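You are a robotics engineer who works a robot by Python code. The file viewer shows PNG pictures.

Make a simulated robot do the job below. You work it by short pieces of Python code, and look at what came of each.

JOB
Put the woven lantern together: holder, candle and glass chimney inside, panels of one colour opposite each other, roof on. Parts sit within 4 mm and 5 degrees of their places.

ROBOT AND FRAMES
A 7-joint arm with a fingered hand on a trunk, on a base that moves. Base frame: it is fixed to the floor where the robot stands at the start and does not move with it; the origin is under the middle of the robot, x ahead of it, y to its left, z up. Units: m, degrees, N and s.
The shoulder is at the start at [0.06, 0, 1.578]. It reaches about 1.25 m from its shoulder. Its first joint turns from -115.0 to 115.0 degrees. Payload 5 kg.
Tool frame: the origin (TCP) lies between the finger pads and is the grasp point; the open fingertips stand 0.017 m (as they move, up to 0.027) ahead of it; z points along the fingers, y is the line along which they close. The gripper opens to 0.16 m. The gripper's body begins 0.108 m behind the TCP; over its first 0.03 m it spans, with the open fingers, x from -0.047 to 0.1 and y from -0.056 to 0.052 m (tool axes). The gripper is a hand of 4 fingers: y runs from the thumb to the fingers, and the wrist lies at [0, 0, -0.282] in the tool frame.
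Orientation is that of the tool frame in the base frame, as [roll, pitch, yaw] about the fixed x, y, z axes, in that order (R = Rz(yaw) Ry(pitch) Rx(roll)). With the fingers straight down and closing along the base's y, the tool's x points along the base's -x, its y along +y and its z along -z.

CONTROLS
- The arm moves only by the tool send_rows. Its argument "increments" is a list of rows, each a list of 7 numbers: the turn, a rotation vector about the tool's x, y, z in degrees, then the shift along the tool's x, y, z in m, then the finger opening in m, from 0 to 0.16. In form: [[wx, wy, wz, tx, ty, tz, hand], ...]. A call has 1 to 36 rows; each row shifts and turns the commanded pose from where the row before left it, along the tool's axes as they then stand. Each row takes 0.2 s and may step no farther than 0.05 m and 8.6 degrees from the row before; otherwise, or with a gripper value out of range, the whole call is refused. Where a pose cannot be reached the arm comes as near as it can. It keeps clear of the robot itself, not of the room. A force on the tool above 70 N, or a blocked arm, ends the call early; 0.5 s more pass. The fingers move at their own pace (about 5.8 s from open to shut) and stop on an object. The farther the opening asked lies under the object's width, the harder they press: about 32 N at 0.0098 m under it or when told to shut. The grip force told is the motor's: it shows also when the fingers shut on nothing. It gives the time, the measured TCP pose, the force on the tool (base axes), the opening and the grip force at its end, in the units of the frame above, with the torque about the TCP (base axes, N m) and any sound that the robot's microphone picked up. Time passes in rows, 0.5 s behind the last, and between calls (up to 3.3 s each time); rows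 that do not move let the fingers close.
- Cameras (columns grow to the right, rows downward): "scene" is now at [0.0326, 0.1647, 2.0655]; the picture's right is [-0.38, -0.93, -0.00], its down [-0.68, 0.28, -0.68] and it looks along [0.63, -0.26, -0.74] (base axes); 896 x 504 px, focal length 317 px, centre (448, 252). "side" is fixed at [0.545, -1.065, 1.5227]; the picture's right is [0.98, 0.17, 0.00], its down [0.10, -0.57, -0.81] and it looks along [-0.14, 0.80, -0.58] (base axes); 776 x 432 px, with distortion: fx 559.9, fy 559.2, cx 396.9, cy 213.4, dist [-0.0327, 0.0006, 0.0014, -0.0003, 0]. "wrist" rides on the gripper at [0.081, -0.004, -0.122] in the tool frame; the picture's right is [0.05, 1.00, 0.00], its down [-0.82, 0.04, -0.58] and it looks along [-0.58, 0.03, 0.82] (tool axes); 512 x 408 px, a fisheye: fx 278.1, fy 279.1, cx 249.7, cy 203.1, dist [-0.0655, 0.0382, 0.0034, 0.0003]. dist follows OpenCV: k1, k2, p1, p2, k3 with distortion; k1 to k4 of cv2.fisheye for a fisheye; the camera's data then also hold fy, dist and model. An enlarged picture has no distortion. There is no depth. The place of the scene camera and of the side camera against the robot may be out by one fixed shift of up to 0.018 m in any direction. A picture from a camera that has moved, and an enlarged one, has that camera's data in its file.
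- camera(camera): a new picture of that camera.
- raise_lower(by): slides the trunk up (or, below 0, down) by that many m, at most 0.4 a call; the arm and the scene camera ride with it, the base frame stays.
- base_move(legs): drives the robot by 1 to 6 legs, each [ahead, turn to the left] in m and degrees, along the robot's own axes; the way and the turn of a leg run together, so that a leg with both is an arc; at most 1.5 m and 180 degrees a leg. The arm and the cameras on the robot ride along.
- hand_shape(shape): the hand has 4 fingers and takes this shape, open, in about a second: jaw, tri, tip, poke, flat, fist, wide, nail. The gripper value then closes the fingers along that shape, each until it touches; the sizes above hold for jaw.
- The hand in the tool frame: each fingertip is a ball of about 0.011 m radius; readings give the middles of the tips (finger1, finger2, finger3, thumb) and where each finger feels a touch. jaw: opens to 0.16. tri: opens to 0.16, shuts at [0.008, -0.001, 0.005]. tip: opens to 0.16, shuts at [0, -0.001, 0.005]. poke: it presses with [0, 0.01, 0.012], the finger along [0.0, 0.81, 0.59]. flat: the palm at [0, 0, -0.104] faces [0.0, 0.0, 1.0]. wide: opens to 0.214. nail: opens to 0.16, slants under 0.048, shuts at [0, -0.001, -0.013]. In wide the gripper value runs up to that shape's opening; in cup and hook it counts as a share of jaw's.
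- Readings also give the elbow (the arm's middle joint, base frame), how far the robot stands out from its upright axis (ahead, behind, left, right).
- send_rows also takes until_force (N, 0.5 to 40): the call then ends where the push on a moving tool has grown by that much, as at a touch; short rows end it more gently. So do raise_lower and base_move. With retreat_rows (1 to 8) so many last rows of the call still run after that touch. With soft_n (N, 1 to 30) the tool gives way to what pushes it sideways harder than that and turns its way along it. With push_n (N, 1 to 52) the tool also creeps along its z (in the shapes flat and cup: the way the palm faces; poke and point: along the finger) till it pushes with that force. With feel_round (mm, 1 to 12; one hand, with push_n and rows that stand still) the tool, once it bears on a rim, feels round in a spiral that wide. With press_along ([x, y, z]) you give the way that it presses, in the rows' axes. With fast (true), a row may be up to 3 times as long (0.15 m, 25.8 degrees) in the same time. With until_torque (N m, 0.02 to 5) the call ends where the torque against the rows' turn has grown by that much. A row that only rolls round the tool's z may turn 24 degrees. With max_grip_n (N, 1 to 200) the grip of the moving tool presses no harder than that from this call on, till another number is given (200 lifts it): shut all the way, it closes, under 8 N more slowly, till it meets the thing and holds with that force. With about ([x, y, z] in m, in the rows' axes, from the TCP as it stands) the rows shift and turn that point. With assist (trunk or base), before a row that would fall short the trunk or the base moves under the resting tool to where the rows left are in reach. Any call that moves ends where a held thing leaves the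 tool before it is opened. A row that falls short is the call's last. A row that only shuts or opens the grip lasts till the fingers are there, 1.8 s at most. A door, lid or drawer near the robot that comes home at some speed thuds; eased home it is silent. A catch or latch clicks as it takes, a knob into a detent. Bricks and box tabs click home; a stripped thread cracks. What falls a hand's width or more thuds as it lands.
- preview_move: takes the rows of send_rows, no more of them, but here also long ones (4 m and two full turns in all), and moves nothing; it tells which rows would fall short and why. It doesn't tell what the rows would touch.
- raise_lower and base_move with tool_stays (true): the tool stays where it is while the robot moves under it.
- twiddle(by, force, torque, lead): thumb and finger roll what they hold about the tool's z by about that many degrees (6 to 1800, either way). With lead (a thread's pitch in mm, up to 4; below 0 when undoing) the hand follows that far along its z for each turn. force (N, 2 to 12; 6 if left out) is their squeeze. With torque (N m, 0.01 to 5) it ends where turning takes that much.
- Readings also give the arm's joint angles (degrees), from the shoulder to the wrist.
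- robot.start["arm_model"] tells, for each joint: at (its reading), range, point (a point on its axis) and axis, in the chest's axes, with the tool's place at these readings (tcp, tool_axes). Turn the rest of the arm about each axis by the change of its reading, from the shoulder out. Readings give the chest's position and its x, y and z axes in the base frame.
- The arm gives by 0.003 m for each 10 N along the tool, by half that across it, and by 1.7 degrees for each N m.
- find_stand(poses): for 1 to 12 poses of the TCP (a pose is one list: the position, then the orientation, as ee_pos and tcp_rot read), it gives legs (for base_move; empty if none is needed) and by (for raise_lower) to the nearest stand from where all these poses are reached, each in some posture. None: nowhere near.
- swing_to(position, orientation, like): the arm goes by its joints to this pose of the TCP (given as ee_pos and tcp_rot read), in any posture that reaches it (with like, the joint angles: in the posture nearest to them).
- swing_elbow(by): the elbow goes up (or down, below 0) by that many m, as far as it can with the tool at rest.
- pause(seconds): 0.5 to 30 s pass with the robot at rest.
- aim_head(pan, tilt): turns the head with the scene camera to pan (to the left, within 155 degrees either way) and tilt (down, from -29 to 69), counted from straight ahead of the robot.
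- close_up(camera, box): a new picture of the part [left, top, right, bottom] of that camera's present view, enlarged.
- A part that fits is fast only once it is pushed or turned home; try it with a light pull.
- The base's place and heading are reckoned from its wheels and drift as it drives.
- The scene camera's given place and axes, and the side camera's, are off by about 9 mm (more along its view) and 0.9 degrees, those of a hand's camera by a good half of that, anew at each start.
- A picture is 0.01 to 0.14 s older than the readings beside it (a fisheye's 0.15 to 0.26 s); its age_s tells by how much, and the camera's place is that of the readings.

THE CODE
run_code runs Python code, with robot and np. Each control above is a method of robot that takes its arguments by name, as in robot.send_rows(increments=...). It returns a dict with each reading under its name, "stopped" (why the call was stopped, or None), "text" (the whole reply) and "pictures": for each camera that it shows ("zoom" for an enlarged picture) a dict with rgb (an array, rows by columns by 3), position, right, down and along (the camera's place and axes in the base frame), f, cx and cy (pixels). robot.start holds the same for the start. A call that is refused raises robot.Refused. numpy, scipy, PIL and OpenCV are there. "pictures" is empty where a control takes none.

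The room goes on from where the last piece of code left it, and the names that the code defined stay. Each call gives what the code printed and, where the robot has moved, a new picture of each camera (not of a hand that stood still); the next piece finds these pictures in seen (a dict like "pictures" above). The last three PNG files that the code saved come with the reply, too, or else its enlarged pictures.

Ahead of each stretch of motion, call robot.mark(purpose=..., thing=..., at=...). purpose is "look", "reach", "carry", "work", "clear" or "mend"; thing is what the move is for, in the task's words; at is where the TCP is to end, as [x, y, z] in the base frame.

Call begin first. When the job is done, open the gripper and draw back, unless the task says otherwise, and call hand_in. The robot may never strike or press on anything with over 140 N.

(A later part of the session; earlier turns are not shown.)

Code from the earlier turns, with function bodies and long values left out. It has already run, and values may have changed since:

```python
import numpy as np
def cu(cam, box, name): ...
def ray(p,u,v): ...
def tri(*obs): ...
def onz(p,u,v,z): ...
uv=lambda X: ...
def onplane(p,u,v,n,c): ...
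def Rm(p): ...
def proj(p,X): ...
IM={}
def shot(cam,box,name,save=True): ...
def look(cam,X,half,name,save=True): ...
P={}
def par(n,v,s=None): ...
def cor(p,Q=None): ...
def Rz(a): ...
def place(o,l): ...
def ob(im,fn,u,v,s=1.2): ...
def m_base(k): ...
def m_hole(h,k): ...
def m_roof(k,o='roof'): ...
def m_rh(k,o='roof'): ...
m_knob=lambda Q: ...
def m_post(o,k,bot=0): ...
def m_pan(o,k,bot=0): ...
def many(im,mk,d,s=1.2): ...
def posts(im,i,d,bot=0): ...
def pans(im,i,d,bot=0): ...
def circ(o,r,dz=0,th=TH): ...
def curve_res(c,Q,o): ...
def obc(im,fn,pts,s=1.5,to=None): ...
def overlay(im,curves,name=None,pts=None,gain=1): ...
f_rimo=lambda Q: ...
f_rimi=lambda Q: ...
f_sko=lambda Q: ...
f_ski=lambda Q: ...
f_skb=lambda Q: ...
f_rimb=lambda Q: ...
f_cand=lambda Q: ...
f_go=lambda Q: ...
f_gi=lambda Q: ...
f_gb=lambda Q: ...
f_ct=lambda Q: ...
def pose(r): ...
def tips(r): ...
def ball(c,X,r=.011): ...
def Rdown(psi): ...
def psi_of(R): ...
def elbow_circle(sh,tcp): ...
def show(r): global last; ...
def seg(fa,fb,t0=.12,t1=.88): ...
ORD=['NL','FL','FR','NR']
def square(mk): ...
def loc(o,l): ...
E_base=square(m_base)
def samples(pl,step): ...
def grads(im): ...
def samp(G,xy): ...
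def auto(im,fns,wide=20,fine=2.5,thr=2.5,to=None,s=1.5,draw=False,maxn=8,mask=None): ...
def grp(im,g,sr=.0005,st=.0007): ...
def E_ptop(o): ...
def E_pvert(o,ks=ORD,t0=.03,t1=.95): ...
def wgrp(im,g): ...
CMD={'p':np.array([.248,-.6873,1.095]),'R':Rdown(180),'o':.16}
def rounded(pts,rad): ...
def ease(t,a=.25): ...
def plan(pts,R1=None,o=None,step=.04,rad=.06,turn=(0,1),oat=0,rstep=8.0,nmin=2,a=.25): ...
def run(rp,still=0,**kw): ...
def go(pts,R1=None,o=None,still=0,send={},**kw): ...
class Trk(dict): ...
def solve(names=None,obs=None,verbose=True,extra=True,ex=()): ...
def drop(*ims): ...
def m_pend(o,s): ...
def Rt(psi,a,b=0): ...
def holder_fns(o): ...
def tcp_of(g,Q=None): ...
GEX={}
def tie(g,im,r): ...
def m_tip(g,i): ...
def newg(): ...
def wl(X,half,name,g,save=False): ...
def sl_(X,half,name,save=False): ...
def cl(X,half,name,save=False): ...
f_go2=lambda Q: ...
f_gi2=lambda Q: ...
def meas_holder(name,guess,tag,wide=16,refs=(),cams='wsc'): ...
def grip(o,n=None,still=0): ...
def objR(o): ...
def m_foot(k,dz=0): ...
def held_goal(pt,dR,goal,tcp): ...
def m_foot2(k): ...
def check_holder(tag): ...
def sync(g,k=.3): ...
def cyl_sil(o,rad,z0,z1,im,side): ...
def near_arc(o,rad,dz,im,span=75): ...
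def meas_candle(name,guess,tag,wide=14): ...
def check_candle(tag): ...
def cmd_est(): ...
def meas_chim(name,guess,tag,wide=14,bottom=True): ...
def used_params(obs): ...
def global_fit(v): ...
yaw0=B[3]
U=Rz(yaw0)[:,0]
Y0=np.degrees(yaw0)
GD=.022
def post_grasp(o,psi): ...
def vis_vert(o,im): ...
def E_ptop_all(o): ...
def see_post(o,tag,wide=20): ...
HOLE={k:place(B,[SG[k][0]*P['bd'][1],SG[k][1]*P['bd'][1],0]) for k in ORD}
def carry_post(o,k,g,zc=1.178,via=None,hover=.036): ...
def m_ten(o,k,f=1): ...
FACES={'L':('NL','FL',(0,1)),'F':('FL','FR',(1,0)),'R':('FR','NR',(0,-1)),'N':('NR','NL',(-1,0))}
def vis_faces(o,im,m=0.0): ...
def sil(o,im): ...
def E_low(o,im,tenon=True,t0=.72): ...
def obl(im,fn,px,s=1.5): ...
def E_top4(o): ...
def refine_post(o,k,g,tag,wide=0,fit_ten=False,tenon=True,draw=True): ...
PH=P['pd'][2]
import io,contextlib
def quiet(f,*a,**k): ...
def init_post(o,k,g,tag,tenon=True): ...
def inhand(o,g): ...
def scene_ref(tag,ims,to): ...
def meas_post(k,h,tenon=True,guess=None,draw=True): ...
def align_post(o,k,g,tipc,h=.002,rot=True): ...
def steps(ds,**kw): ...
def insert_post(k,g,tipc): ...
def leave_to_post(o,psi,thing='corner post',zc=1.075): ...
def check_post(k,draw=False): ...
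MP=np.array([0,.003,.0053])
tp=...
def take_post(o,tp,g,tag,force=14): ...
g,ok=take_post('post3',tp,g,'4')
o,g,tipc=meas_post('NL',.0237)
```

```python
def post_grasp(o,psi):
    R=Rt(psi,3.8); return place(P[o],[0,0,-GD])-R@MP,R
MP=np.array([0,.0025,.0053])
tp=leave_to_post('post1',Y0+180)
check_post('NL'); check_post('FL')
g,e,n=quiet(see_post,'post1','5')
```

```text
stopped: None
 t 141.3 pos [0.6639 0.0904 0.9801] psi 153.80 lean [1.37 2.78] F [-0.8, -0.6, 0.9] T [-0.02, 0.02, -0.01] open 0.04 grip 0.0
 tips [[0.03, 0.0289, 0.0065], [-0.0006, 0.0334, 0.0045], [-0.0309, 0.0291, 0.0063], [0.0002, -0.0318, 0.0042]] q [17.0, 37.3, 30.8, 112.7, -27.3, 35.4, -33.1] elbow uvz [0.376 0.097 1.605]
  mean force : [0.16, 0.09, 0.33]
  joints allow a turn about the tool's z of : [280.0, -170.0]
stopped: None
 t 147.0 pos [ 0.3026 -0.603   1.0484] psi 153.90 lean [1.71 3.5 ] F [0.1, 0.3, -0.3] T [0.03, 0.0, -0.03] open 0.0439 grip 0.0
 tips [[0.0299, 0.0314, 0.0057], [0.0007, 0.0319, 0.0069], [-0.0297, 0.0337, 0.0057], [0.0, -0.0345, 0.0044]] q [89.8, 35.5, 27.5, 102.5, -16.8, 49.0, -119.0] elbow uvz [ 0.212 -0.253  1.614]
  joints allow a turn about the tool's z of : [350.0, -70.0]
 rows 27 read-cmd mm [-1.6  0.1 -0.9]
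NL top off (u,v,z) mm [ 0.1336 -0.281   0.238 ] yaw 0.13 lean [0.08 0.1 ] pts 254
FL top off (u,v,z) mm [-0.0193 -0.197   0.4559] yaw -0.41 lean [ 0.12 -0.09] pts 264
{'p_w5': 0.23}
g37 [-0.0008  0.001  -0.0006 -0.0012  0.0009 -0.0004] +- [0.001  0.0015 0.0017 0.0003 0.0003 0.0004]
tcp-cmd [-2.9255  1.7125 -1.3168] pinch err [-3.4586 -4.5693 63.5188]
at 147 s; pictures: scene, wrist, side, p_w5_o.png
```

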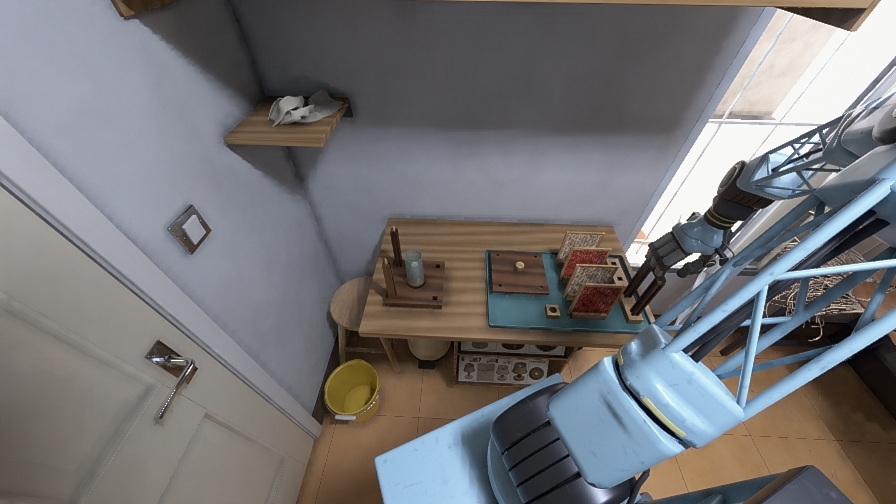

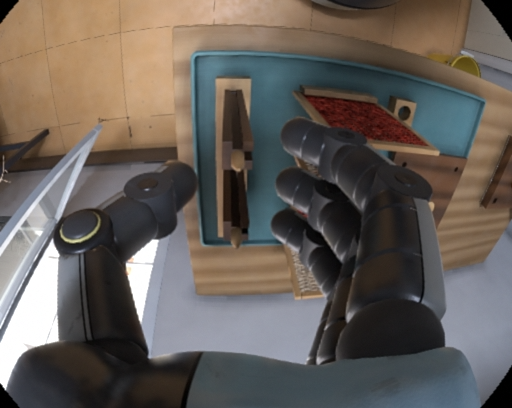

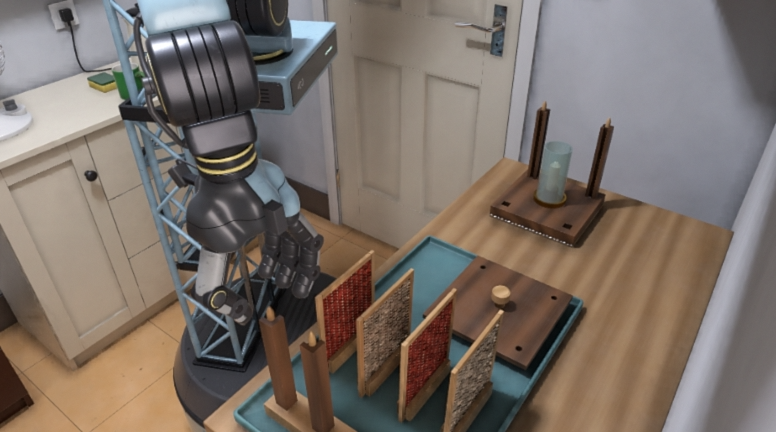

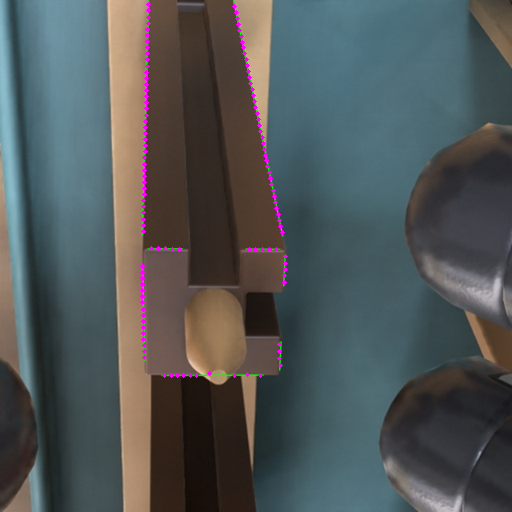

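```python
g,ok=take_post('post1',tp,g,'6')
if ok:
    r=carry_post('post1','FR',g,hover=.032)
    if r and not r['stopped']: o,g,tipc=meas_post('FR',.032)
```

```text
stopped: None
 t 148.5 pos [ 0.3051 -0.6036  0.9838] psi 154.00 lean [1.84 3.33] F [1.1, -0.3, 0.0] T [0.01, 0.01, 0.03] open 0.0439 grip 0.1
 tips [[0.0299, 0.0314, 0.0057], [0.0007, 0.0319, 0.0069], [-0.0297, 0.0337, 0.0057], [0.0, -0.0345, 0.0044]] q [87.7, 40.4, 25.0, 103.2, -19.2, 43.4, -117.2] elbow uvz [ 0.237 -0.276  1.582]
  joints allow a turn about the tool's z of : [350.0, -70.0]
 rows 6 read-cmd mm [ 0.9 -0.5 -0.5]
{'p_w6': 0.17}
g38 [-0.0008 -0.0003 -0.0006 -0.0008 -0.0005 -0.0006] +- [0.0012 0.0015 0.0015 0.0003 0.0002 0.0003]
tcp-cmd [ 0.3009  0.6082 -0.5079] pinch err [ 0.0284 -0.645  -0.5512]
stopped: None
 t 151.3 pos [ 0.305  -0.6035  0.9837] psi 154.00 lean [1.71 3.5 ] F [-0.3, 0.2, 0.3] T [0.01, -0.04, 0.02] open 0.0114 grip 13.6
 tips [[0.0301, 0.0041, 0.0033], [0.0003, 0.0199, 0.0072], [-0.0295, 0.0031, 0.0043], [-0.0001, -0.0193, 0.0026]] q [87.8, 40.4, 25.1, 103.2, -19.2, 43.4, -117.3] elbow uvz [ 0.237 -0.276  1.582]
  mean force : [-0.01, 0.12, 0.07]
  touch : [None, [-0.0003, 0.012, 0.0062], None, [-0.0004, -0.0098, 0.003]]
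  joints allow a turn about the tool's z of : [350.0, -70.0]
stopped: None
 t 152.3 pos [ 0.3038 -0.6024  0.9979] psi 153.90 lean [1.89 3.41] F [-0.2, 1.0, -0.9] T [0.02, -0.04, 0.0] open 0.0104 grip 14.0
 tips [[0.0306, 0.0026, 0.0042], [0.0003, 0.0199, 0.0072], [-0.0296, 0.0023, 0.0041], [0.0003, -0.0198, 0.0028]] q [88.2, 39.5, 25.5, 103.2, -18.7, 44.4, -117.7] elbow uvz [ 0.23  -0.272  1.591]
  touch : [None, [-0.0002, 0.0121, 0.0068], None, [0.0001, -0.0087, 0.0037]]
  joints allow a turn about the tool's z of : [350.0, -70.0]
 rows 3 read-cmd mm [-0.7  1.2  1.2]
every row is in reach
fingertips at the last pose, as now bent (base frame): [[0.707, -0.081, 1.009], [0.742, -0.078, 1.008], [0.761, -0.108, 1.009], [0.724, -0.115, 1.009]]
stopped: None
 t 158.1 pos [ 0.7329 -0.0927  1.0131] psi 153.90 lean [1.67 3.41] F [0.2, 0.3, -1.4] T [-0.02, 0.02, 0.02] open 0.0083 grip 14.0
 tips [[0.0294, 0.0023, 0.002], [0.0001, 0.0192, 0.0068], [-0.0302, 0.0012, 0.003], [0.0005, -0.0202, 0.0039]] q [32.8, 40.5, 32.1, 101.1, -24.0, 44.3, -54.0] elbow uvz [0.404 0.003 1.582]
  touch : [None, [0.0002, 0.0119, 0.0075], None, [0.0, -0.0104, 0.0041]]
  joints allow a turn about the tool's z of : [290.0, -150.0]
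 rows 27 read-cmd mm [ 1.2  3.3 -0.2]
{'t_c12': 0.42, 't_s12': 0.4, 'tt_c12': 0.72, 'tt_s12': 0.14, 'tt_w12': 0.4}
pFR12 [ 0.7333 -0.093   1.0299 -0.4595  0.0302 -0.0006] +- [0.0002 0.0003 0.0001 0.0042 0.0021 0.0016]

base shift px [0. 1.] TENON tip vs hole (u,v,z) [0.2114 7.0402 9.6067] yaw -0.62 lean [ 1.73 -0.04] tcp-cmd [ 0.9912  2.6523 -0.5025]
pFR12 top [ -0.3653   1.7473 -17.0219] tip [ -0.6393  -5.2925 174.1176] tool lean [1.6522 3.4628]
at 158 s; pictures: scene, wrist, side, t_s12_o.png, t_c12_o.png, t_w12_o.png
```

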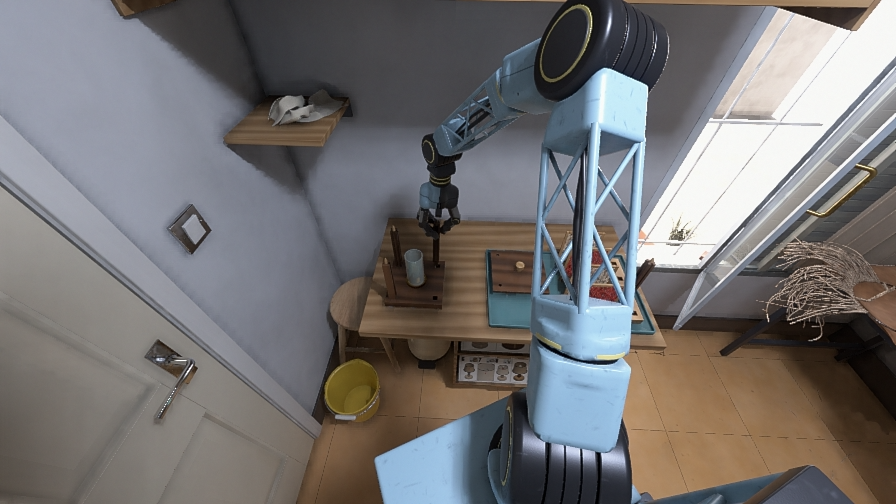

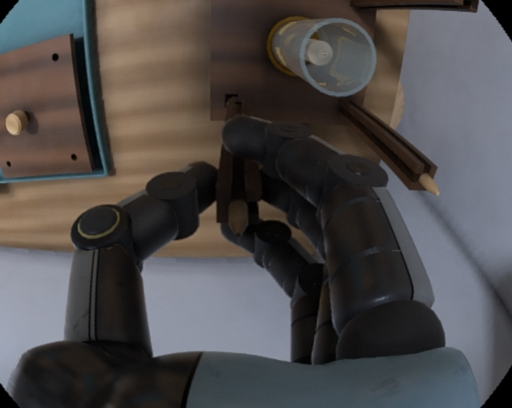

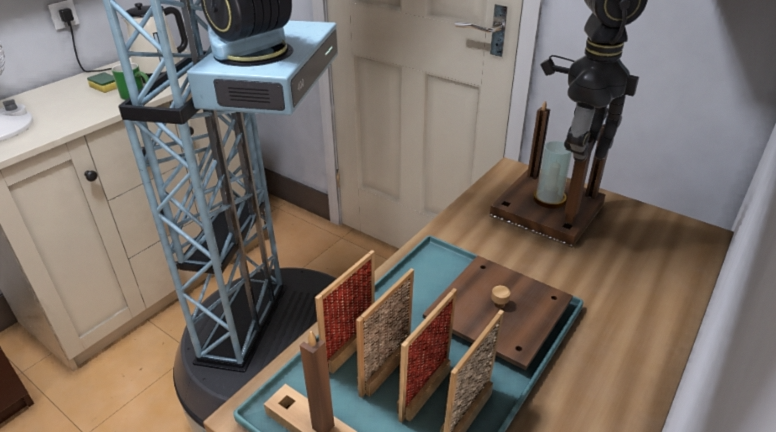

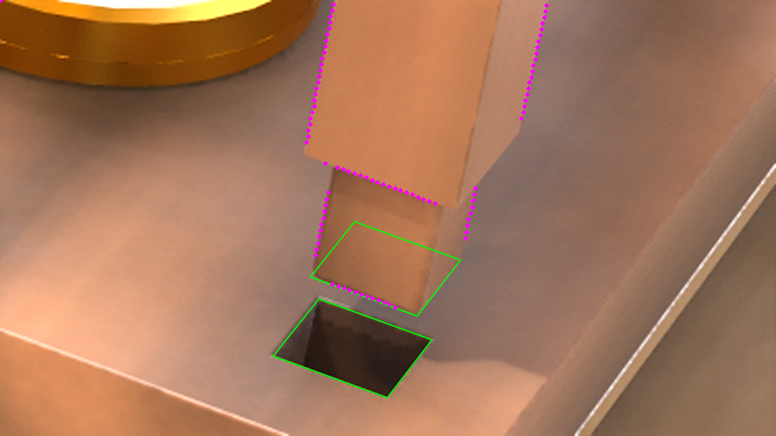

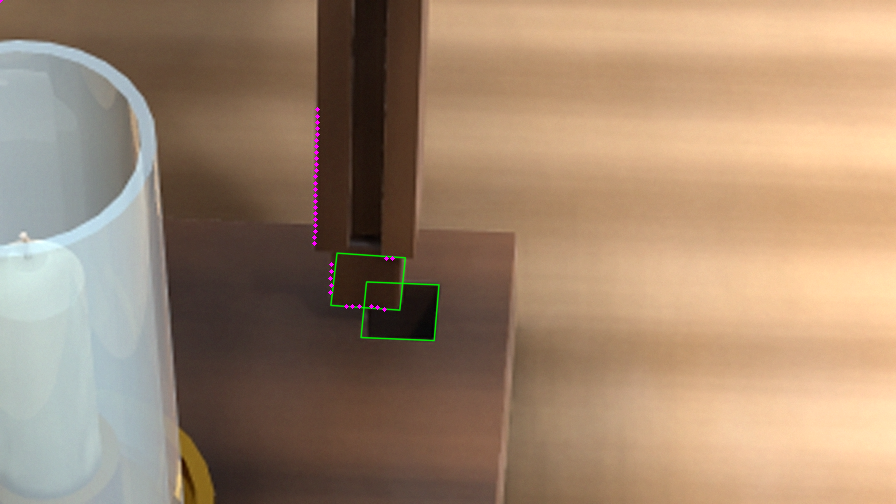

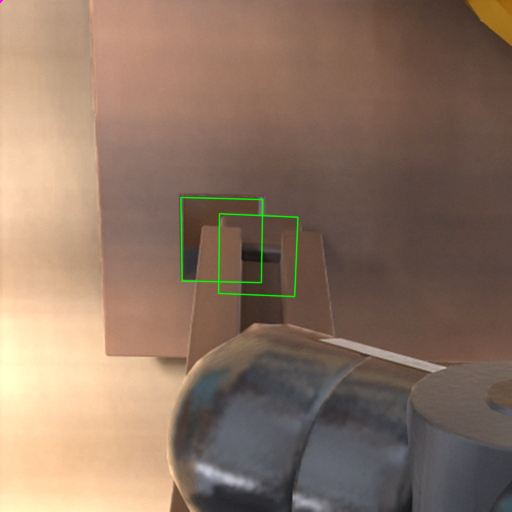

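```python
r=align_post(o,'FR',g,tipc)
o,g,tipc=meas_post('FR',.0237)
```

```text
stopped: None
 t 159.2 pos [ 0.7325 -0.0972  1.0057] psi 154.70 lean [0.9 1.9] F [-0.3, 0.8, -0.7] T [0.01, -0.05, 0.02] open 0.0083 grip 13.2
 tips [[0.0294, 0.0023, 0.002], [0.0001, 0.0192, 0.0068], [-0.0302, 0.0012, 0.003], [0.0005, -0.0202, 0.0039]] q [31.6, 40.9, 30.8, 100.9, -25.5, 44.6, -53.5] elbow uvz [0.408 0.009 1.58 ]
  touch : [None, [-0.0001, 0.0122, 0.0062], None, [0.0003, -0.0103, 0.0038]]
  joints allow a turn about the tool's z of : [290.0, -150.0]
 rows 4 read-cmd mm [ 0.6 -2.3  0.4]
{'t_c13': 0.93, 't_s13': 0.33, 'tt_c13': 0.49, 'tt_s13': 0.15, 'tt_w13': 0.36}
pFR13 [ 0.7328 -0.0939  1.0222 -0.4473 -0.0086 -0.0059] +- [0.0002 0.0004 0.0001 0.0042 0.0026 0.0015]

base shift px [0. 1.] TENON tip vs hole (u,v,z) [ 1.1543 -1.4536  1.814 ] yaw 0.07 lean [-0.49 -0.34] tcp-cmd [ 0.2037  0.0978 -0.2049]
pFR13 top [ -0.2883   1.7593 -17.0294] tip [ -1.2976  -6.8892 174.0415] tool lean [0.9214 1.8819]
at 159 s; pictures: scene, wrist, side, t_s13_o.png, t_c13_o.png, t_w13_o.png
```

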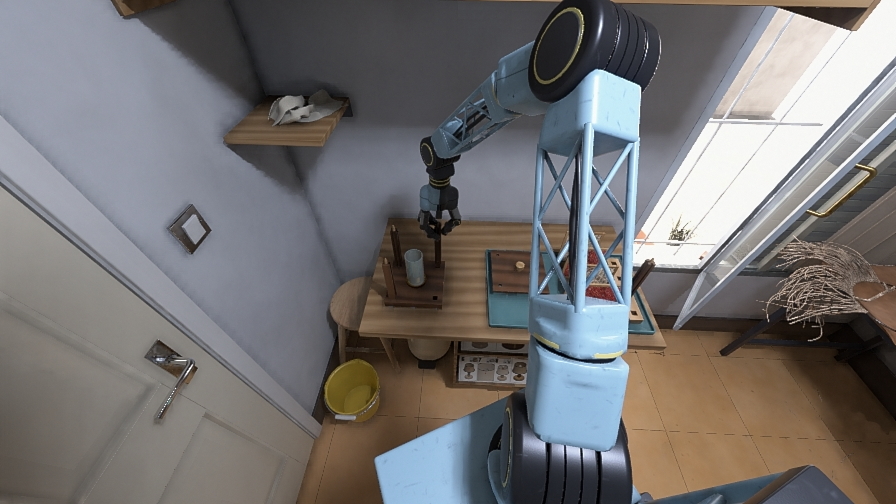

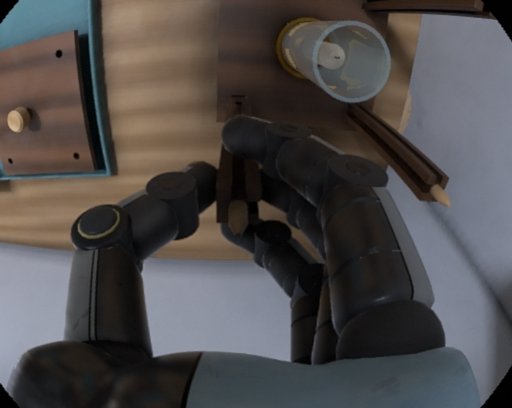

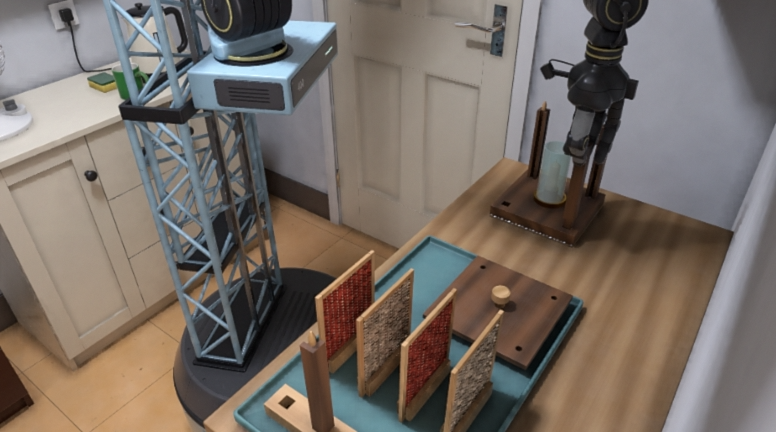

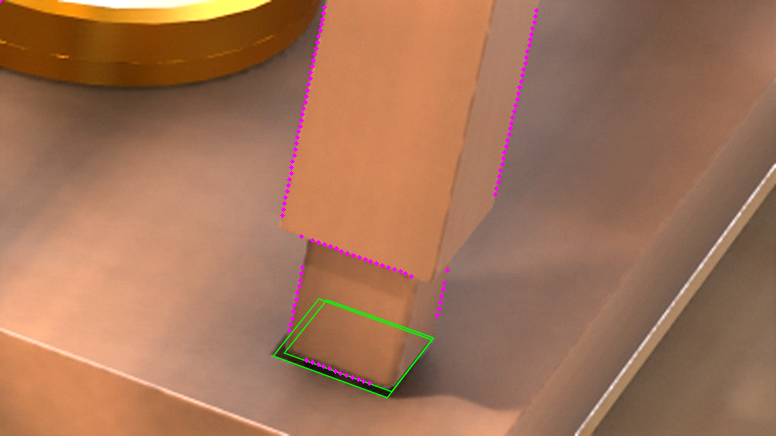

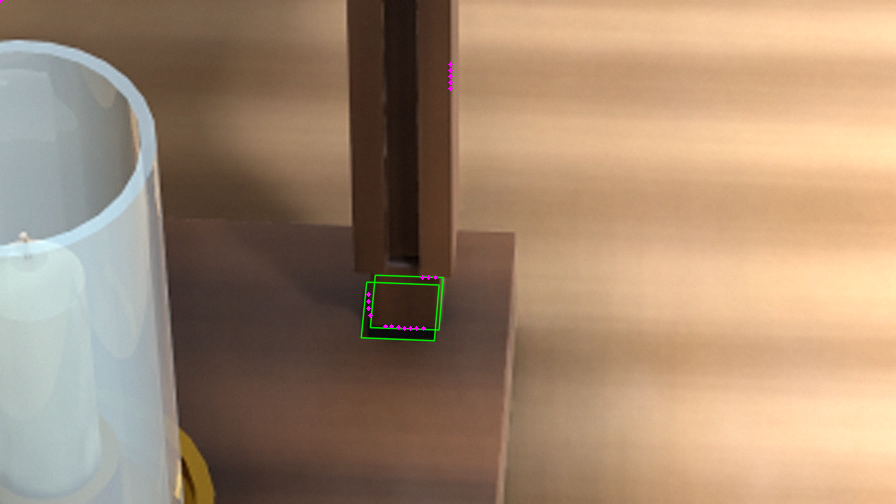

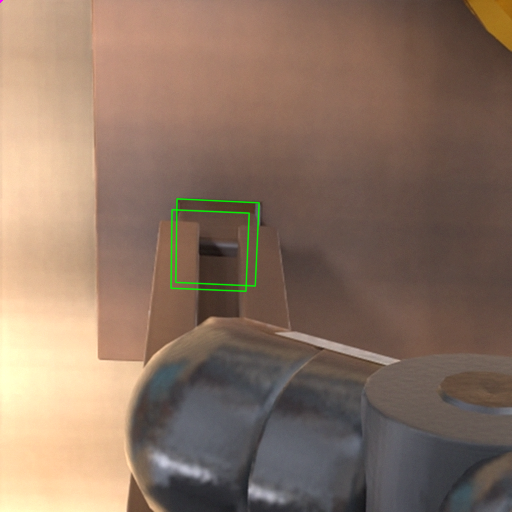

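```python
def E_low(o,im,tenon=True,t0=.72):
    E=E_pvert(o,vis_vert(o,im),t0,.99)
    for f in vis_faces(o,im,.5):
        a,b_,_=FACES[f]; E.append(seg(m_post(o,a,1),m_post(o,b_,1)))
        if tenon: E.append(seg(m_ten(o,a),m_ten(o,b_),.18,.82))
    if tenon and IM[im]['cam']!='wrist': E+=[seg(m_ten(o,k,0),m_ten(o,k),.3,.85) for k in sil(o,im)]
    return E
def refit(o,k,g,tag,start):
    P[o]=np.array(start,float)
    with contextlib.redirect_stdout(io.StringIO()):
        for it in range(4):
            L=[]; fi=5 if it<2 else 2.5
            auto('tt_w'+tag,E_top4(o),wide=8 if it==0 else 0,to=L,fine=3,s=2.5)
            auto('tt_s'+tag,E_low(o,'tt_s'+tag,True,.3),wide=0,to=L,fine=fi*.7); auto('tt_c'+tag,E_low(o,'tt_c'+tag,True,.5),wide=0,to=L,fine=fi*.6)
            for c_ in 'sc': auto(f't_{c_}'+tag,E_low(o,f't_{c_}'+tag),wide=8 if (it==0 and c_=='s') else 0,to=L,fine=fi,thr=1.5)
            solve([o,g],L,extra=False,ex=[GEX[g]],verbose=False)
    solve([o,g],L,extra=False,ex=[GEX[g]],verbose=[o])
    for c_ in 'sc':
        im=f't_{c_}'+tag; overlay(im,[np.array([m_ten(o,q)(P) for q in ORD+['NL']]),np.array([m_hole(k,q)(P) for q in ORD+['NL']])],pts=np.vstack([x[2] for x in L if x[0]==im]),gain=1.8)
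    tipc=place(P[o],[0,0,-PH-P['ten'][1]]); print('TENON tip vs hole',uv(tipc-HOLE[k])*1000,'yaw',np.degrees(P[o][3]-yaw0).round(2),'lean',np.degrees(P[o][4:]).round(2)); inhand(o,g); return tipc
tipc=refit(o,'FR',g,'13',[*P[o][:4],0,-.004])
```

```text
{'t_c13': 0.68, 't_s13': 0.31, 'tt_c13': 0.23, 'tt_s13': 0.15, 'tt_w13': 0.53}
pFR13 [ 0.7326 -0.0955  1.0216 -0.4473  0.0052 -0.0017] +- [0.0002 0.0004 0.0001 0.0032 0.0024 0.0014]
TENON tip vs hole [ 0.822  -0.3614  1.2148] yaw 0.07 lean [ 0.3 -0.1]
pFR13 top [ -0.539    1.7152 -16.5473] tip [ -0.7401  -4.1587 174.6317] tool lean [0.9161 1.8446]
at 159 s; pictures: t_s13_o.png, t_c13_o.png
```

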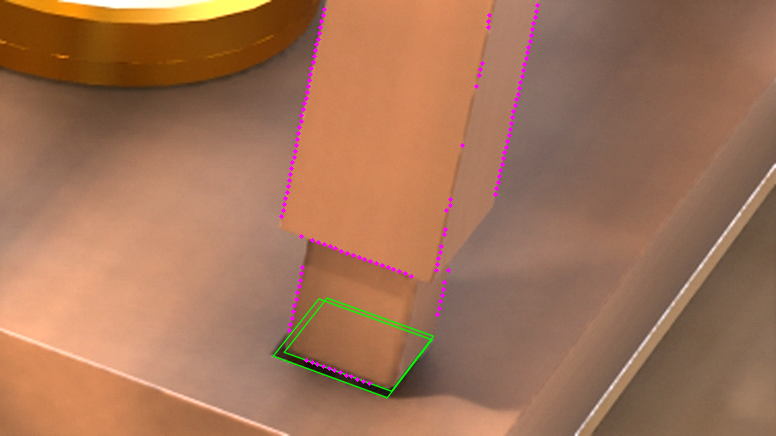

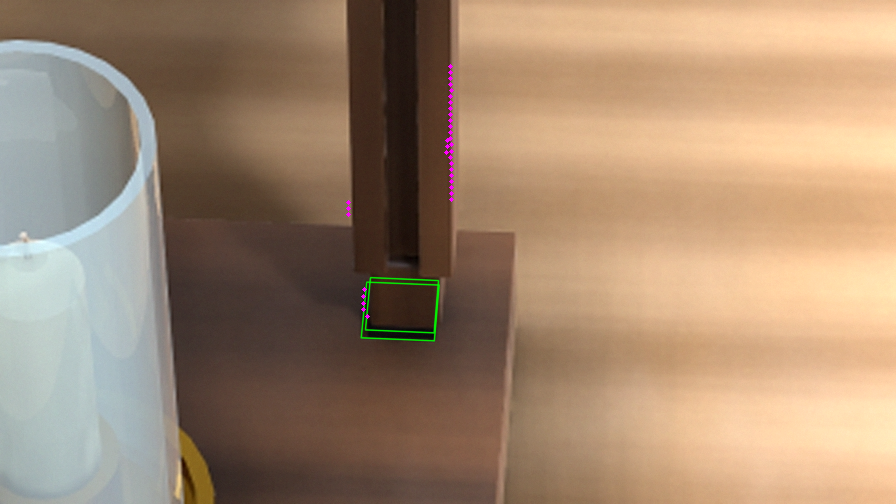

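```python
L=[]
for k,px in dict(NL=(355,271),NR=(451,276)).items(): obl('t_c13',m_post(o,k,1),px)
for k,px in dict(NL=(370,326),NR=(438,329)).items(): obl('t_c13',m_ten(o,k),px)
obc('t_c13',E_pvert(o,['NL'],0,1)[0],[(348,5),(353,200)],1.5,L)
for k,px in dict(NR=(160,222),NL=(278,227)).items(): obl('t_w13',m_post(o,k,1),px)
with contextlib.redirect_stdout(io.StringIO()):
    auto('t_s13',E_low(o,'t_s13'),wide=0,to=L); auto('tt_s13',E_low(o,'tt_s13',True,.3),wide=0,to=L); auto('tt_w13',E_top4(o),wide=6,to=L,s=2.5)
obl('t_w13',m_base('FR'),(98,358)); obc('t_w13',E_base[2],[(92,10),(96,250)],1.5,L); obl('t_w13',m_hole('FR','NL'),(261,202))
solve([o,g],L,extra=False,ex=[GEX[g]])
tipc=place(P[o],[0,0,-PH-P['ten'][1]]); print(uv(tipc-HOLE['FR'])*1000,np.degrees(P[o][3]-yaw0),np.degrees(P[o][4:])); inhand(o,g)
for c_ in 'cw': overlay(f't_{c_}13',[np.array([m_ten(o,q)(P) for q in ORD+['NL']]),np.array([m_hole('FR',q)(P) for q in ORD+['NL']])]+[f(P) for f in E_pvert(o,['NL','NR'],.6,1)],gain=1.8)
overlay('t_w13',[],name='raw',gain=2.5)
```

```text
{'t_c13': 1.24, 't_s13': 0.26, 't_w13': 1.6, 'tt_s13': 0.15, 'tt_w13': 0.25}
pFR13 [ 0.7325 -0.0964  1.0224 -0.4514  0.0034 -0.0019] +- [0.0002 0.0003 0.0001 0.0035 0.0019 0.0012]
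g40 [ 0.0018 -0.0005 -0.0021 -0.0003 -0.0015 -0.0007] +- [0.0014 0.0012 0.0016 0.0004 0.0005 0.0004]
[ 1.1463 -1.501   2.0147] -0.1594138911304541 [ 0.1968 -0.1077]
pFR13 top [ -0.1479   1.6413 -16.778 ] tip [ -0.1658  -4.8744 174.3803] tool lean [1.0107 1.8975]
at 159 s; pictures: t_c13_o.png, t_w13_o.png, raw.png
```

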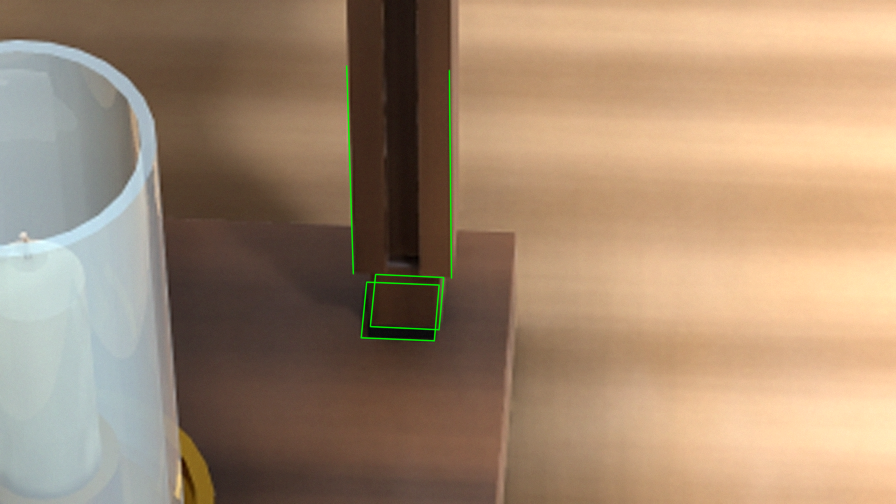

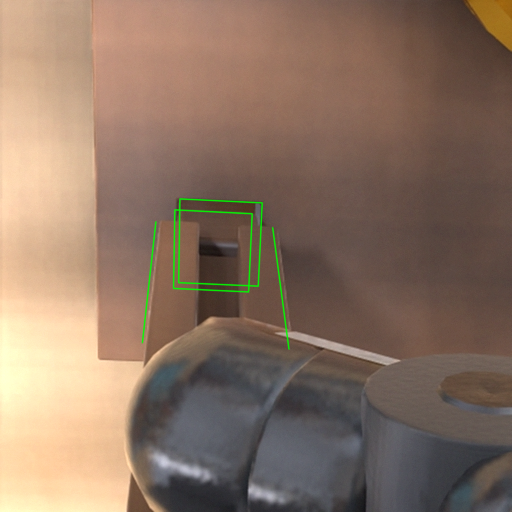

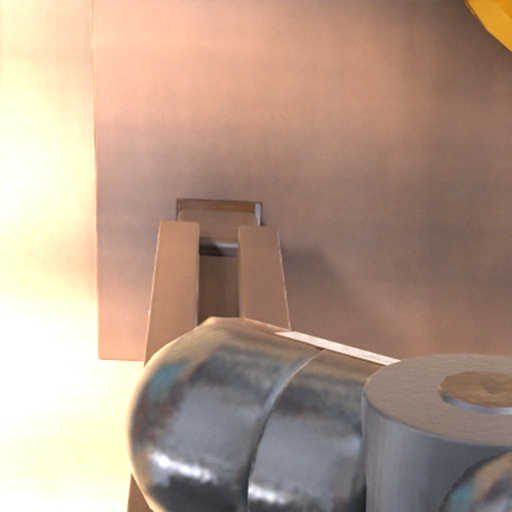

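```python
show(robot.pause(seconds=0.5))
o,g,tipc=meas_post('FR',.0237,guess=P[o].copy())
```

```text
stopped: None
 t 159.7 pos [ 0.7323 -0.0975  1.0061] psi 154.70 lean [0.99 1.86] F [0.5, 0.2, -0.8] T [0.02, -0.02, -0.05] open 0.0083 grip 13.6
 tips [[0.0294, 0.0023, 0.002], [0.0001, 0.0192, 0.0068], [-0.0302, 0.0012, 0.003], [0.0005, -0.0202, 0.0039]] q [31.5, 40.9, 30.8, 100.9, -25.5, 44.7, -53.5] elbow uvz [0.408 0.009 1.58 ]
  mean force : [-0.11, 0.16, -0.45]
  touch : [None, [-0.0002, 0.0122, 0.0074], None, [-0.0001, -0.0098, 0.0046]]
{'t_c14': 0.3, 't_s14': 0.35, 'tt_c14': 0.2, 'tt_s14': 0.15, 'tt_w14': 0.38}
pFR14 [ 0.7321 -0.0975  1.023  -0.4578  0.006  -0.0001] +- [0.0002 0.0003 0.0001 0.003  0.002  0.0014]

base shift px [-1.  1.] TENON tip vs hole (u,v,z) [ 0.9767 -2.1493  2.6346] yaw -0.53 lean [ 0.34 -0.  ] tcp-cmd [-0.7258 -3.2539  0.9001]
pFR14 top [ -0.6248   1.6701 -16.7549] tip [ -0.2199  -4.012  174.4295] tool lean [0.992  1.7923]
at 160 s; pictures: scene, wrist, side, t_s14_o.png, t_c14_o.png, t_w14_o.png
```

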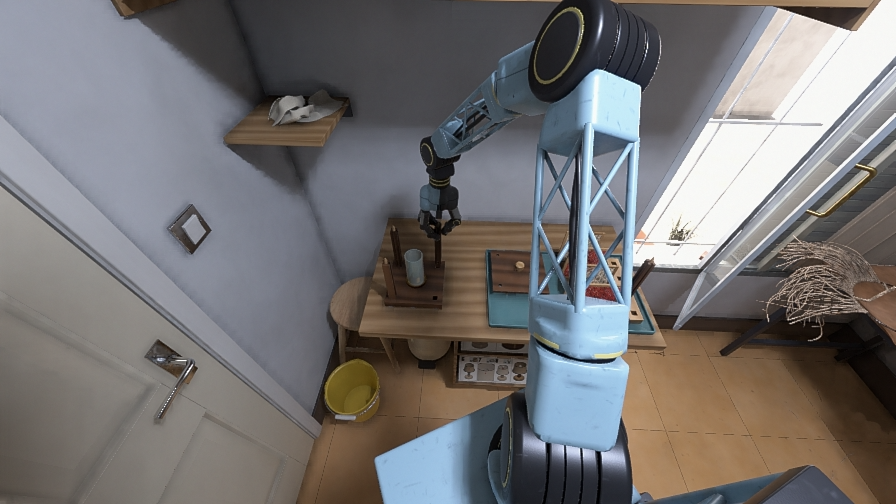

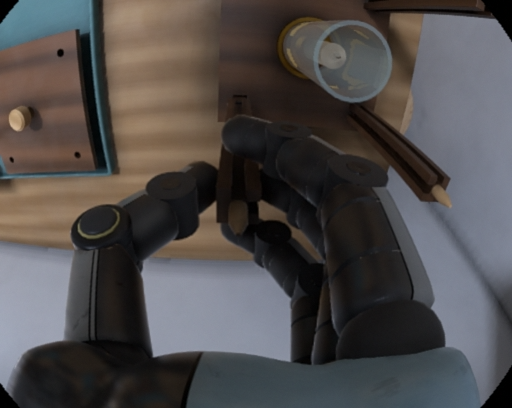

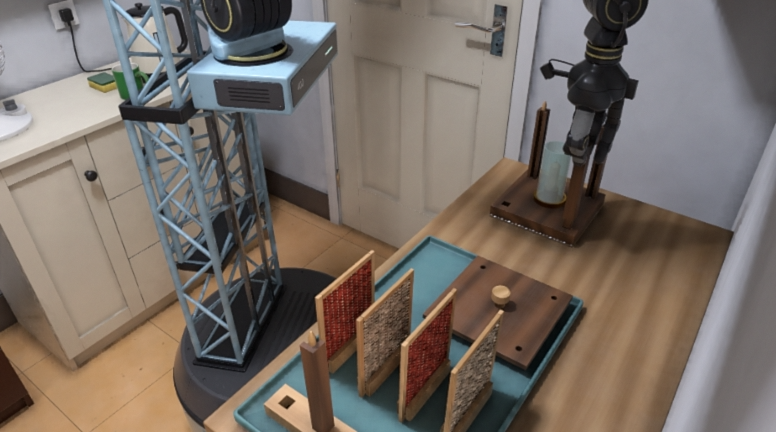

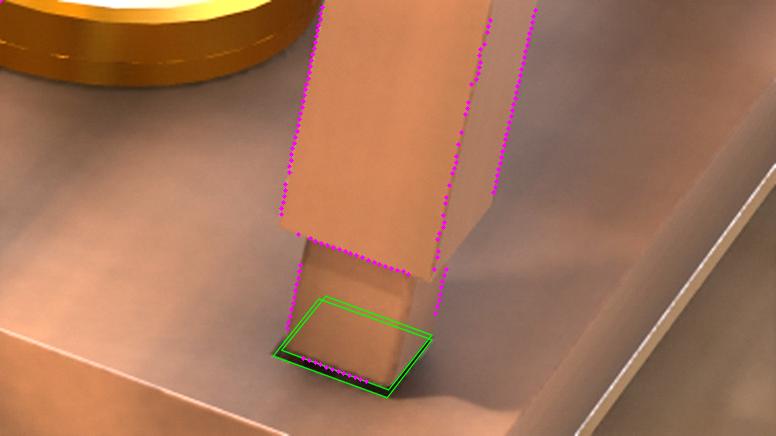

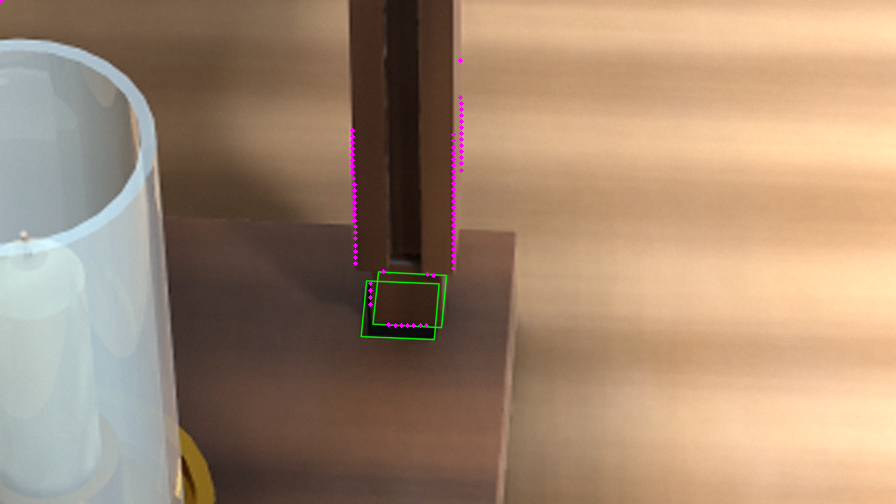

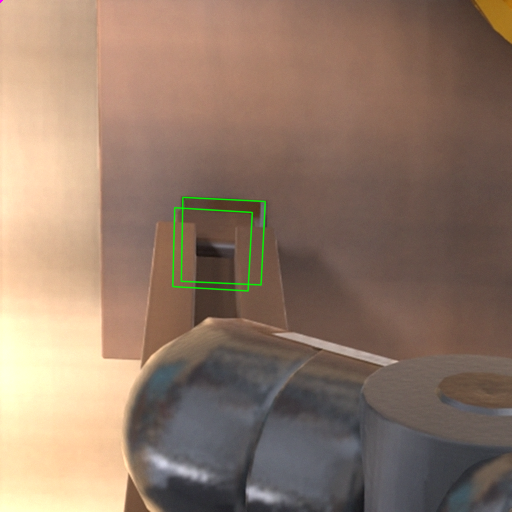

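```python
def insert_post(k,g,tipc):
    sync(g,1); p0=CMD['p'].copy(); e=tipc-HOLE[k]; D=e[2]+P['ten'][1]+.003; n=int(np.ceil((e[2]+.001)/.0008)); rest=D-n*.0008; m=int(np.ceil(rest/.0045))
    r=steps([[-e[0],-e[1],0]]+[[0,0,-.0008]]*n+[[0,0,-rest/m]]*m,until_force=3.5)
    d=(p0-pose(r)[0])[2]-e[2]; print('tenon in by mm',d*1000); return d
d=insert_post('FR',g,tipc)
sl_(HOLE['FR']+[0,0,.01],.025,'t_s15',True); cl(HOLE['FR']+[0,0,.01],.035,'t_c15',True)
```

```text
stopped: stopped in row 12: the force on the tool changed by as much as was asked; the commanded pose now lies on the row's line, as far along as the tool got
 t 162.8 pos [ 0.7319 -0.0951  0.9836] psi 154.70 lean [0.99 1.86] F [0.3, 0.5, -0.3] T [0.02, -0.01, 0.0] open 0.0083 grip 13.7
 tips [[0.0294, 0.0023, 0.002], [0.0001, 0.0192, 0.0068], [-0.0302, 0.0012, 0.003], [0.0005, -0.0205, 0.0046]] q [30.6, 42.5, 29.6, 101.3, -26.5, 42.6, -52.7] elbow uvz [0.418 0.016 1.57 ]
  touch : [None, [-0.0005, 0.0108, 0.0054], None, [0.0004, -0.0109, 0.0039]]
  joints allow a turn about the tool's z of : [290.0, -150.0]
  stopped in row 12 : the force on the tool changed by as much as was asked; the commanded pose now lies on the row's line, as far along as the tool got
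 rows 12 read-cmd mm [0. 0. 0.]
tenon in by mm 19.94239558199784
at 163 s; pictures: scene, wrist, side, t_s15.png, t_c15.png
```

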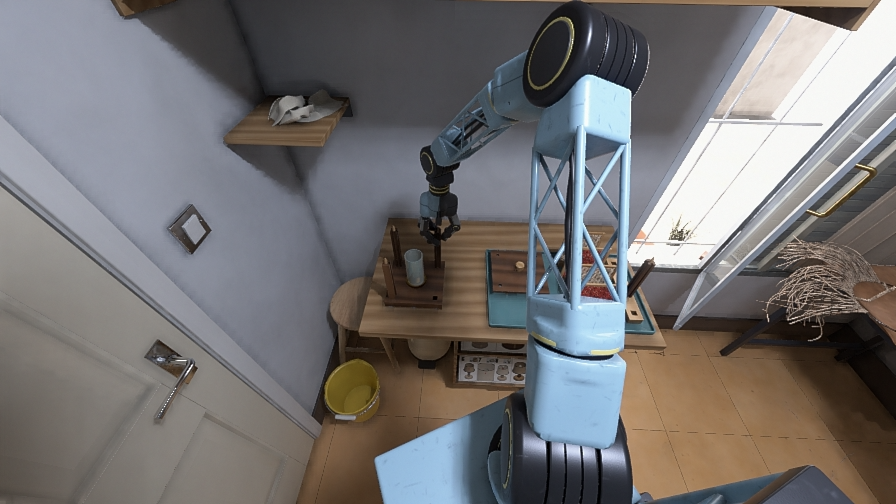

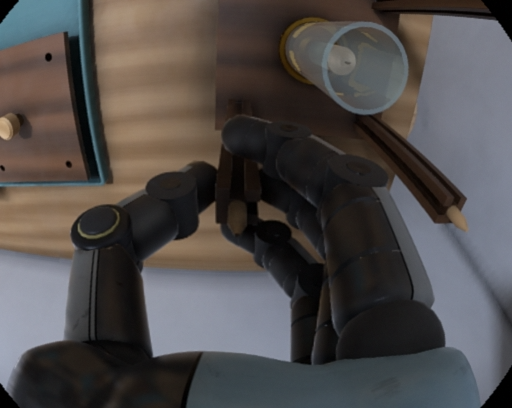

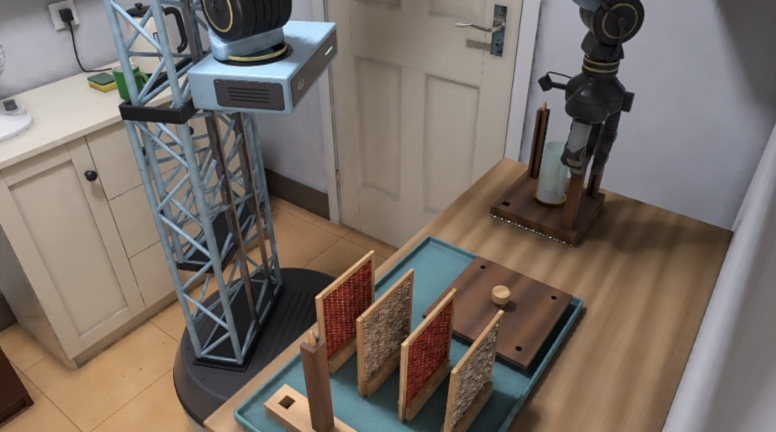

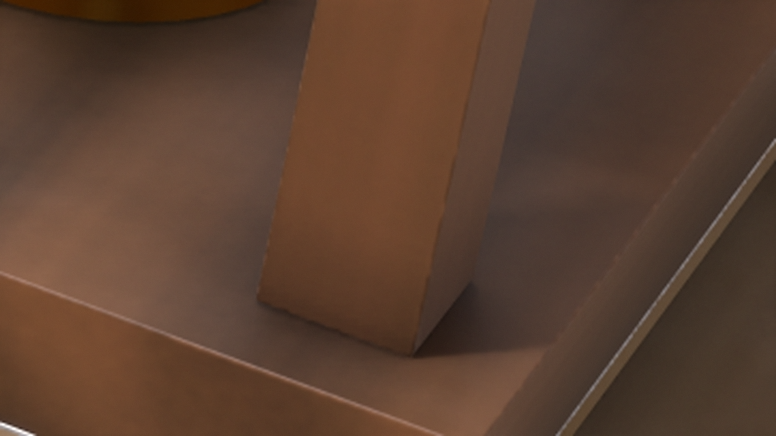

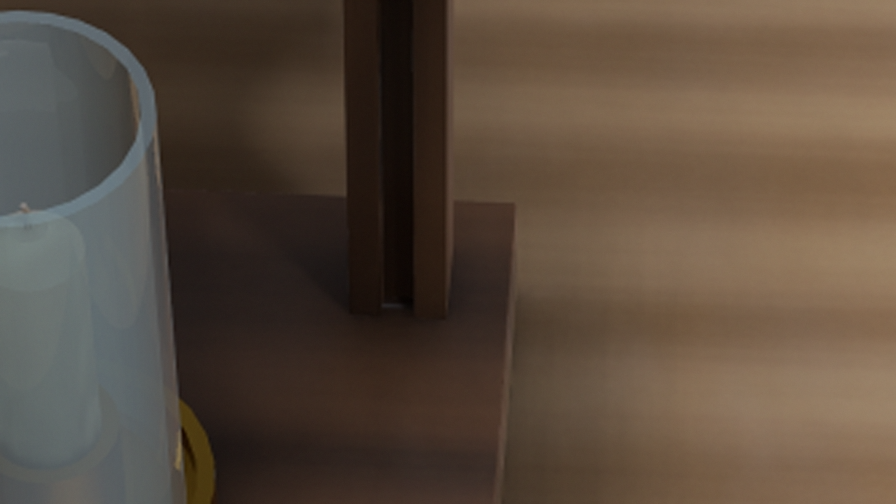

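```python
tp=leave_to_post('post2',Y0+180)
check_post('FR')
g,e,n=quiet(see_post,'post2','7')
ok=False
if n>80 and np.abs(tcp_of(g)[0]-CMD['p']).max()<.004: g,ok=take_post('post2',tp,g,'8')
if ok:
    k='NR'; p=tcp_of(g)[0]; dz=(p-place(P['post2'],[0,0,-PH]))[2]; CMD['p']=cmd_est()
    R1=Rt(Y0+90,2.1); tgt=HOLE[k]+[0,0,.032]-R1@np.array([-.0004,-.0042,dz])
    robot.mark(purpose='carry',thing='corner post',at=(tgt-[0,0,.032]).tolist())
    rp=plan([[*CMD['p'][:2],1.178],[*tgt[:2],1.16],tgt],R1,step=.042,rad=[.06,.1],turn=(.22,.85),a=.22)
    t=robot.preview_move(increments=rp[0][:36])['text']; print(t,len(rp[0]))
    if t.startswith('every row'):
        r=run(rp,still=3)
        if not r['stopped']: o,g,tipc=meas_post('NR',.031)
```

```text
stopped: None
 t 164.4 pos [ 0.732  -0.095   0.9834] psi 154.70 lean [0.99 1.86] F [-0.3, 0.3, 0.2] T [-0.03, -0.02, -0.03] open 0.0388 grip 0.1
 tips [[0.0303, 0.0291, 0.0063], [-0.0003, 0.0309, 0.007], [-0.0294, 0.0289, 0.0062], [-0.0001, -0.032, 0.0045]] q [30.6, 42.5, 29.6, 101.3, -26.5, 42.5, -52.7] elbow uvz [0.418 0.016 1.57 ]
  mean force : [0.1, 0.04, 0.06]
  joints allow a turn about the tool's z of : [290.0, -150.0]
stopped: None
 t 169.3 pos [ 0.3639 -0.6339  1.0466] psi 154.10 lean [1.7  3.51] F [-0.2, 0.2, 0.8] T [0.01, -0.01, 0.0] open 0.044 grip 0.1
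 tips [[0.0298, 0.032, 0.0058], [0.0002, 0.033, 0.0064], [-0.0294, 0.0334, 0.0057], [-0.0004, -0.0358, 0.0038]] q [85.7, 40.9, 29.1, 93.4, -19.3, 53.5, -114.5] elbow uvz [ 0.25  -0.271  1.582]
  joints allow a turn about the tool's z of : [340.0, -80.0]
 rows 23 read-cmd mm [-3.4 -0.3 -2.6]
FR top off (u,v,z) mm [-0.1253 -0.4581  0.2681] yaw -0.53 lean [ 0.01 -0.03] pts 371
{'p_w7': 0.15}
g42 [-0.0011 -0.0003  0.0001  0.0016  0.      0.0006] +- [0.0011 0.0015 0.0015 0.0003 0.0003 0.0004]
tcp-cmd [-3.7164 -0.1899 -2.47  ] pinch err [-3.196  -2.5543 62.5142]
stopped: None
 t 170.9 pos [ 0.3693 -0.6321  0.9847] psi 154.10 lean [1.7  3.51] F [0.4, -0.1, -1.0] T [0.03, 0.01, 0.0] open 0.044 grip 0.2
 tips [[0.0298, 0.032, 0.0058], [0.0002, 0.033, 0.0064], [-0.0294, 0.0334, 0.0057], [-0.0004, -0.0358, 0.0038]] q [84.5, 45.4, 27.9, 94.3, -22.1, 48.4, -112.3] elbow uvz [ 0.269 -0.29   1.555]
  joints allow a turn about the tool's z of : [340.0, -80.0]
 rows 6 read-cmd mm [2.  1.5 0.5]
{'p_w8': 0.18}
g43 [ 0.0016  0.0005  0.0001 -0.0008  0.0006 -0.0005] +- [0.0013 0.0015 0.0015 0.0003 0.0002 0.0003]
tcp-cmd [0.6547 1.4336 0.2666] pinch err [-0.0281 -1.6079  0.1646]
stopped: None
 t 173.7 pos [ 0.3693 -0.6321  0.9849] psi 154.00 lean [1.84 3.55] F [-0.7, 1.0, -0.3] T [0.03, 0.0, 0.03] open 0.0108 grip 13.6
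 tips [[0.0301, 0.0016, 0.0034], [0.0003, 0.021, 0.0067], [-0.0301, 0.0032, 0.0024], [-0.0009, -0.0174, 0.0018]] q [84.6, 45.4, 27.9, 94.3, -22.0, 48.5, -112.4] elbow uvz [ 0.269 -0.292  1.552]
  mean force : [0.15, 0.11, 0.12]
  touch : [None, [-0.0002, 0.0133, 0.0055], None, [0.0008, -0.0088, 0.0032]]
  joints allow a turn about the tool's z of : [340.0, -80.0]
every row is in reach
fingertips at the last pose, as now bent (base frame): [[0.623, -0.007, 1.012], [0.627, -0.043, 1.01], [0.597, -0.062, 1.013], [0.592, -0.025, 1.013]] 29
stopped: None
 t 180.2 pos [ 0.6068 -0.0329  1.0166] psi 64.30 lean [ 1.94 -0.82] F [-0.5, 0.4, 0.8] T [0.0, -0.03, -0.01] open 0.0094 grip 14.2
 tips [[0.0299, 0.0017, 0.004], [0.0001, 0.0198, 0.0067], [-0.0298, 0.0024, 0.0033], [0.0006, -0.0206, 0.0031]] q [24.9, 27.5, 25.9, 121.8, -23.0, 33.2, 43.4] elbow uvz [0.319 0.05  1.654]
  mean force : [0.31, 0.1, -0.77]
  touch : [None, [-0.0002, 0.0132, 0.0067], None, [0.0, -0.0093, 0.0038]]
  joints allow a turn about the tool's z of : [210.0, -250.0]
 rows 32 read-cmd mm [ 1.2 -0.4  2.5]
{'t_c16': 0.54, 't_s16': 0.53, 'tt_c16': 0.79, 'tt_s16': 0.22, 'tt_w16': 0.48}
pNR16 [ 0.6088 -0.0362  1.0309 -0.4546  0.0305  0.0064] +- [0.0002 0.0004 0.0001 0.0038 0.0023 0.0019]

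base shift px [0. 1.] TENON tip vs hole (u,v,z) [ 1.9138  4.2476 10.6143] yaw -0.34 lean [1.75 0.37] tcp-cmd [ 2.068  -1.5507  2.1922]
pNR16 top [ -1.4705   2.5352 -14.4994] tip [  3.9965  -5.9049 176.5053] tool lean [ 2.0048 -0.8389]
at 180 s; pictures: scene, wrist, side, t_s16_o.png, t_c16_o.png, t_w16_o.png
```

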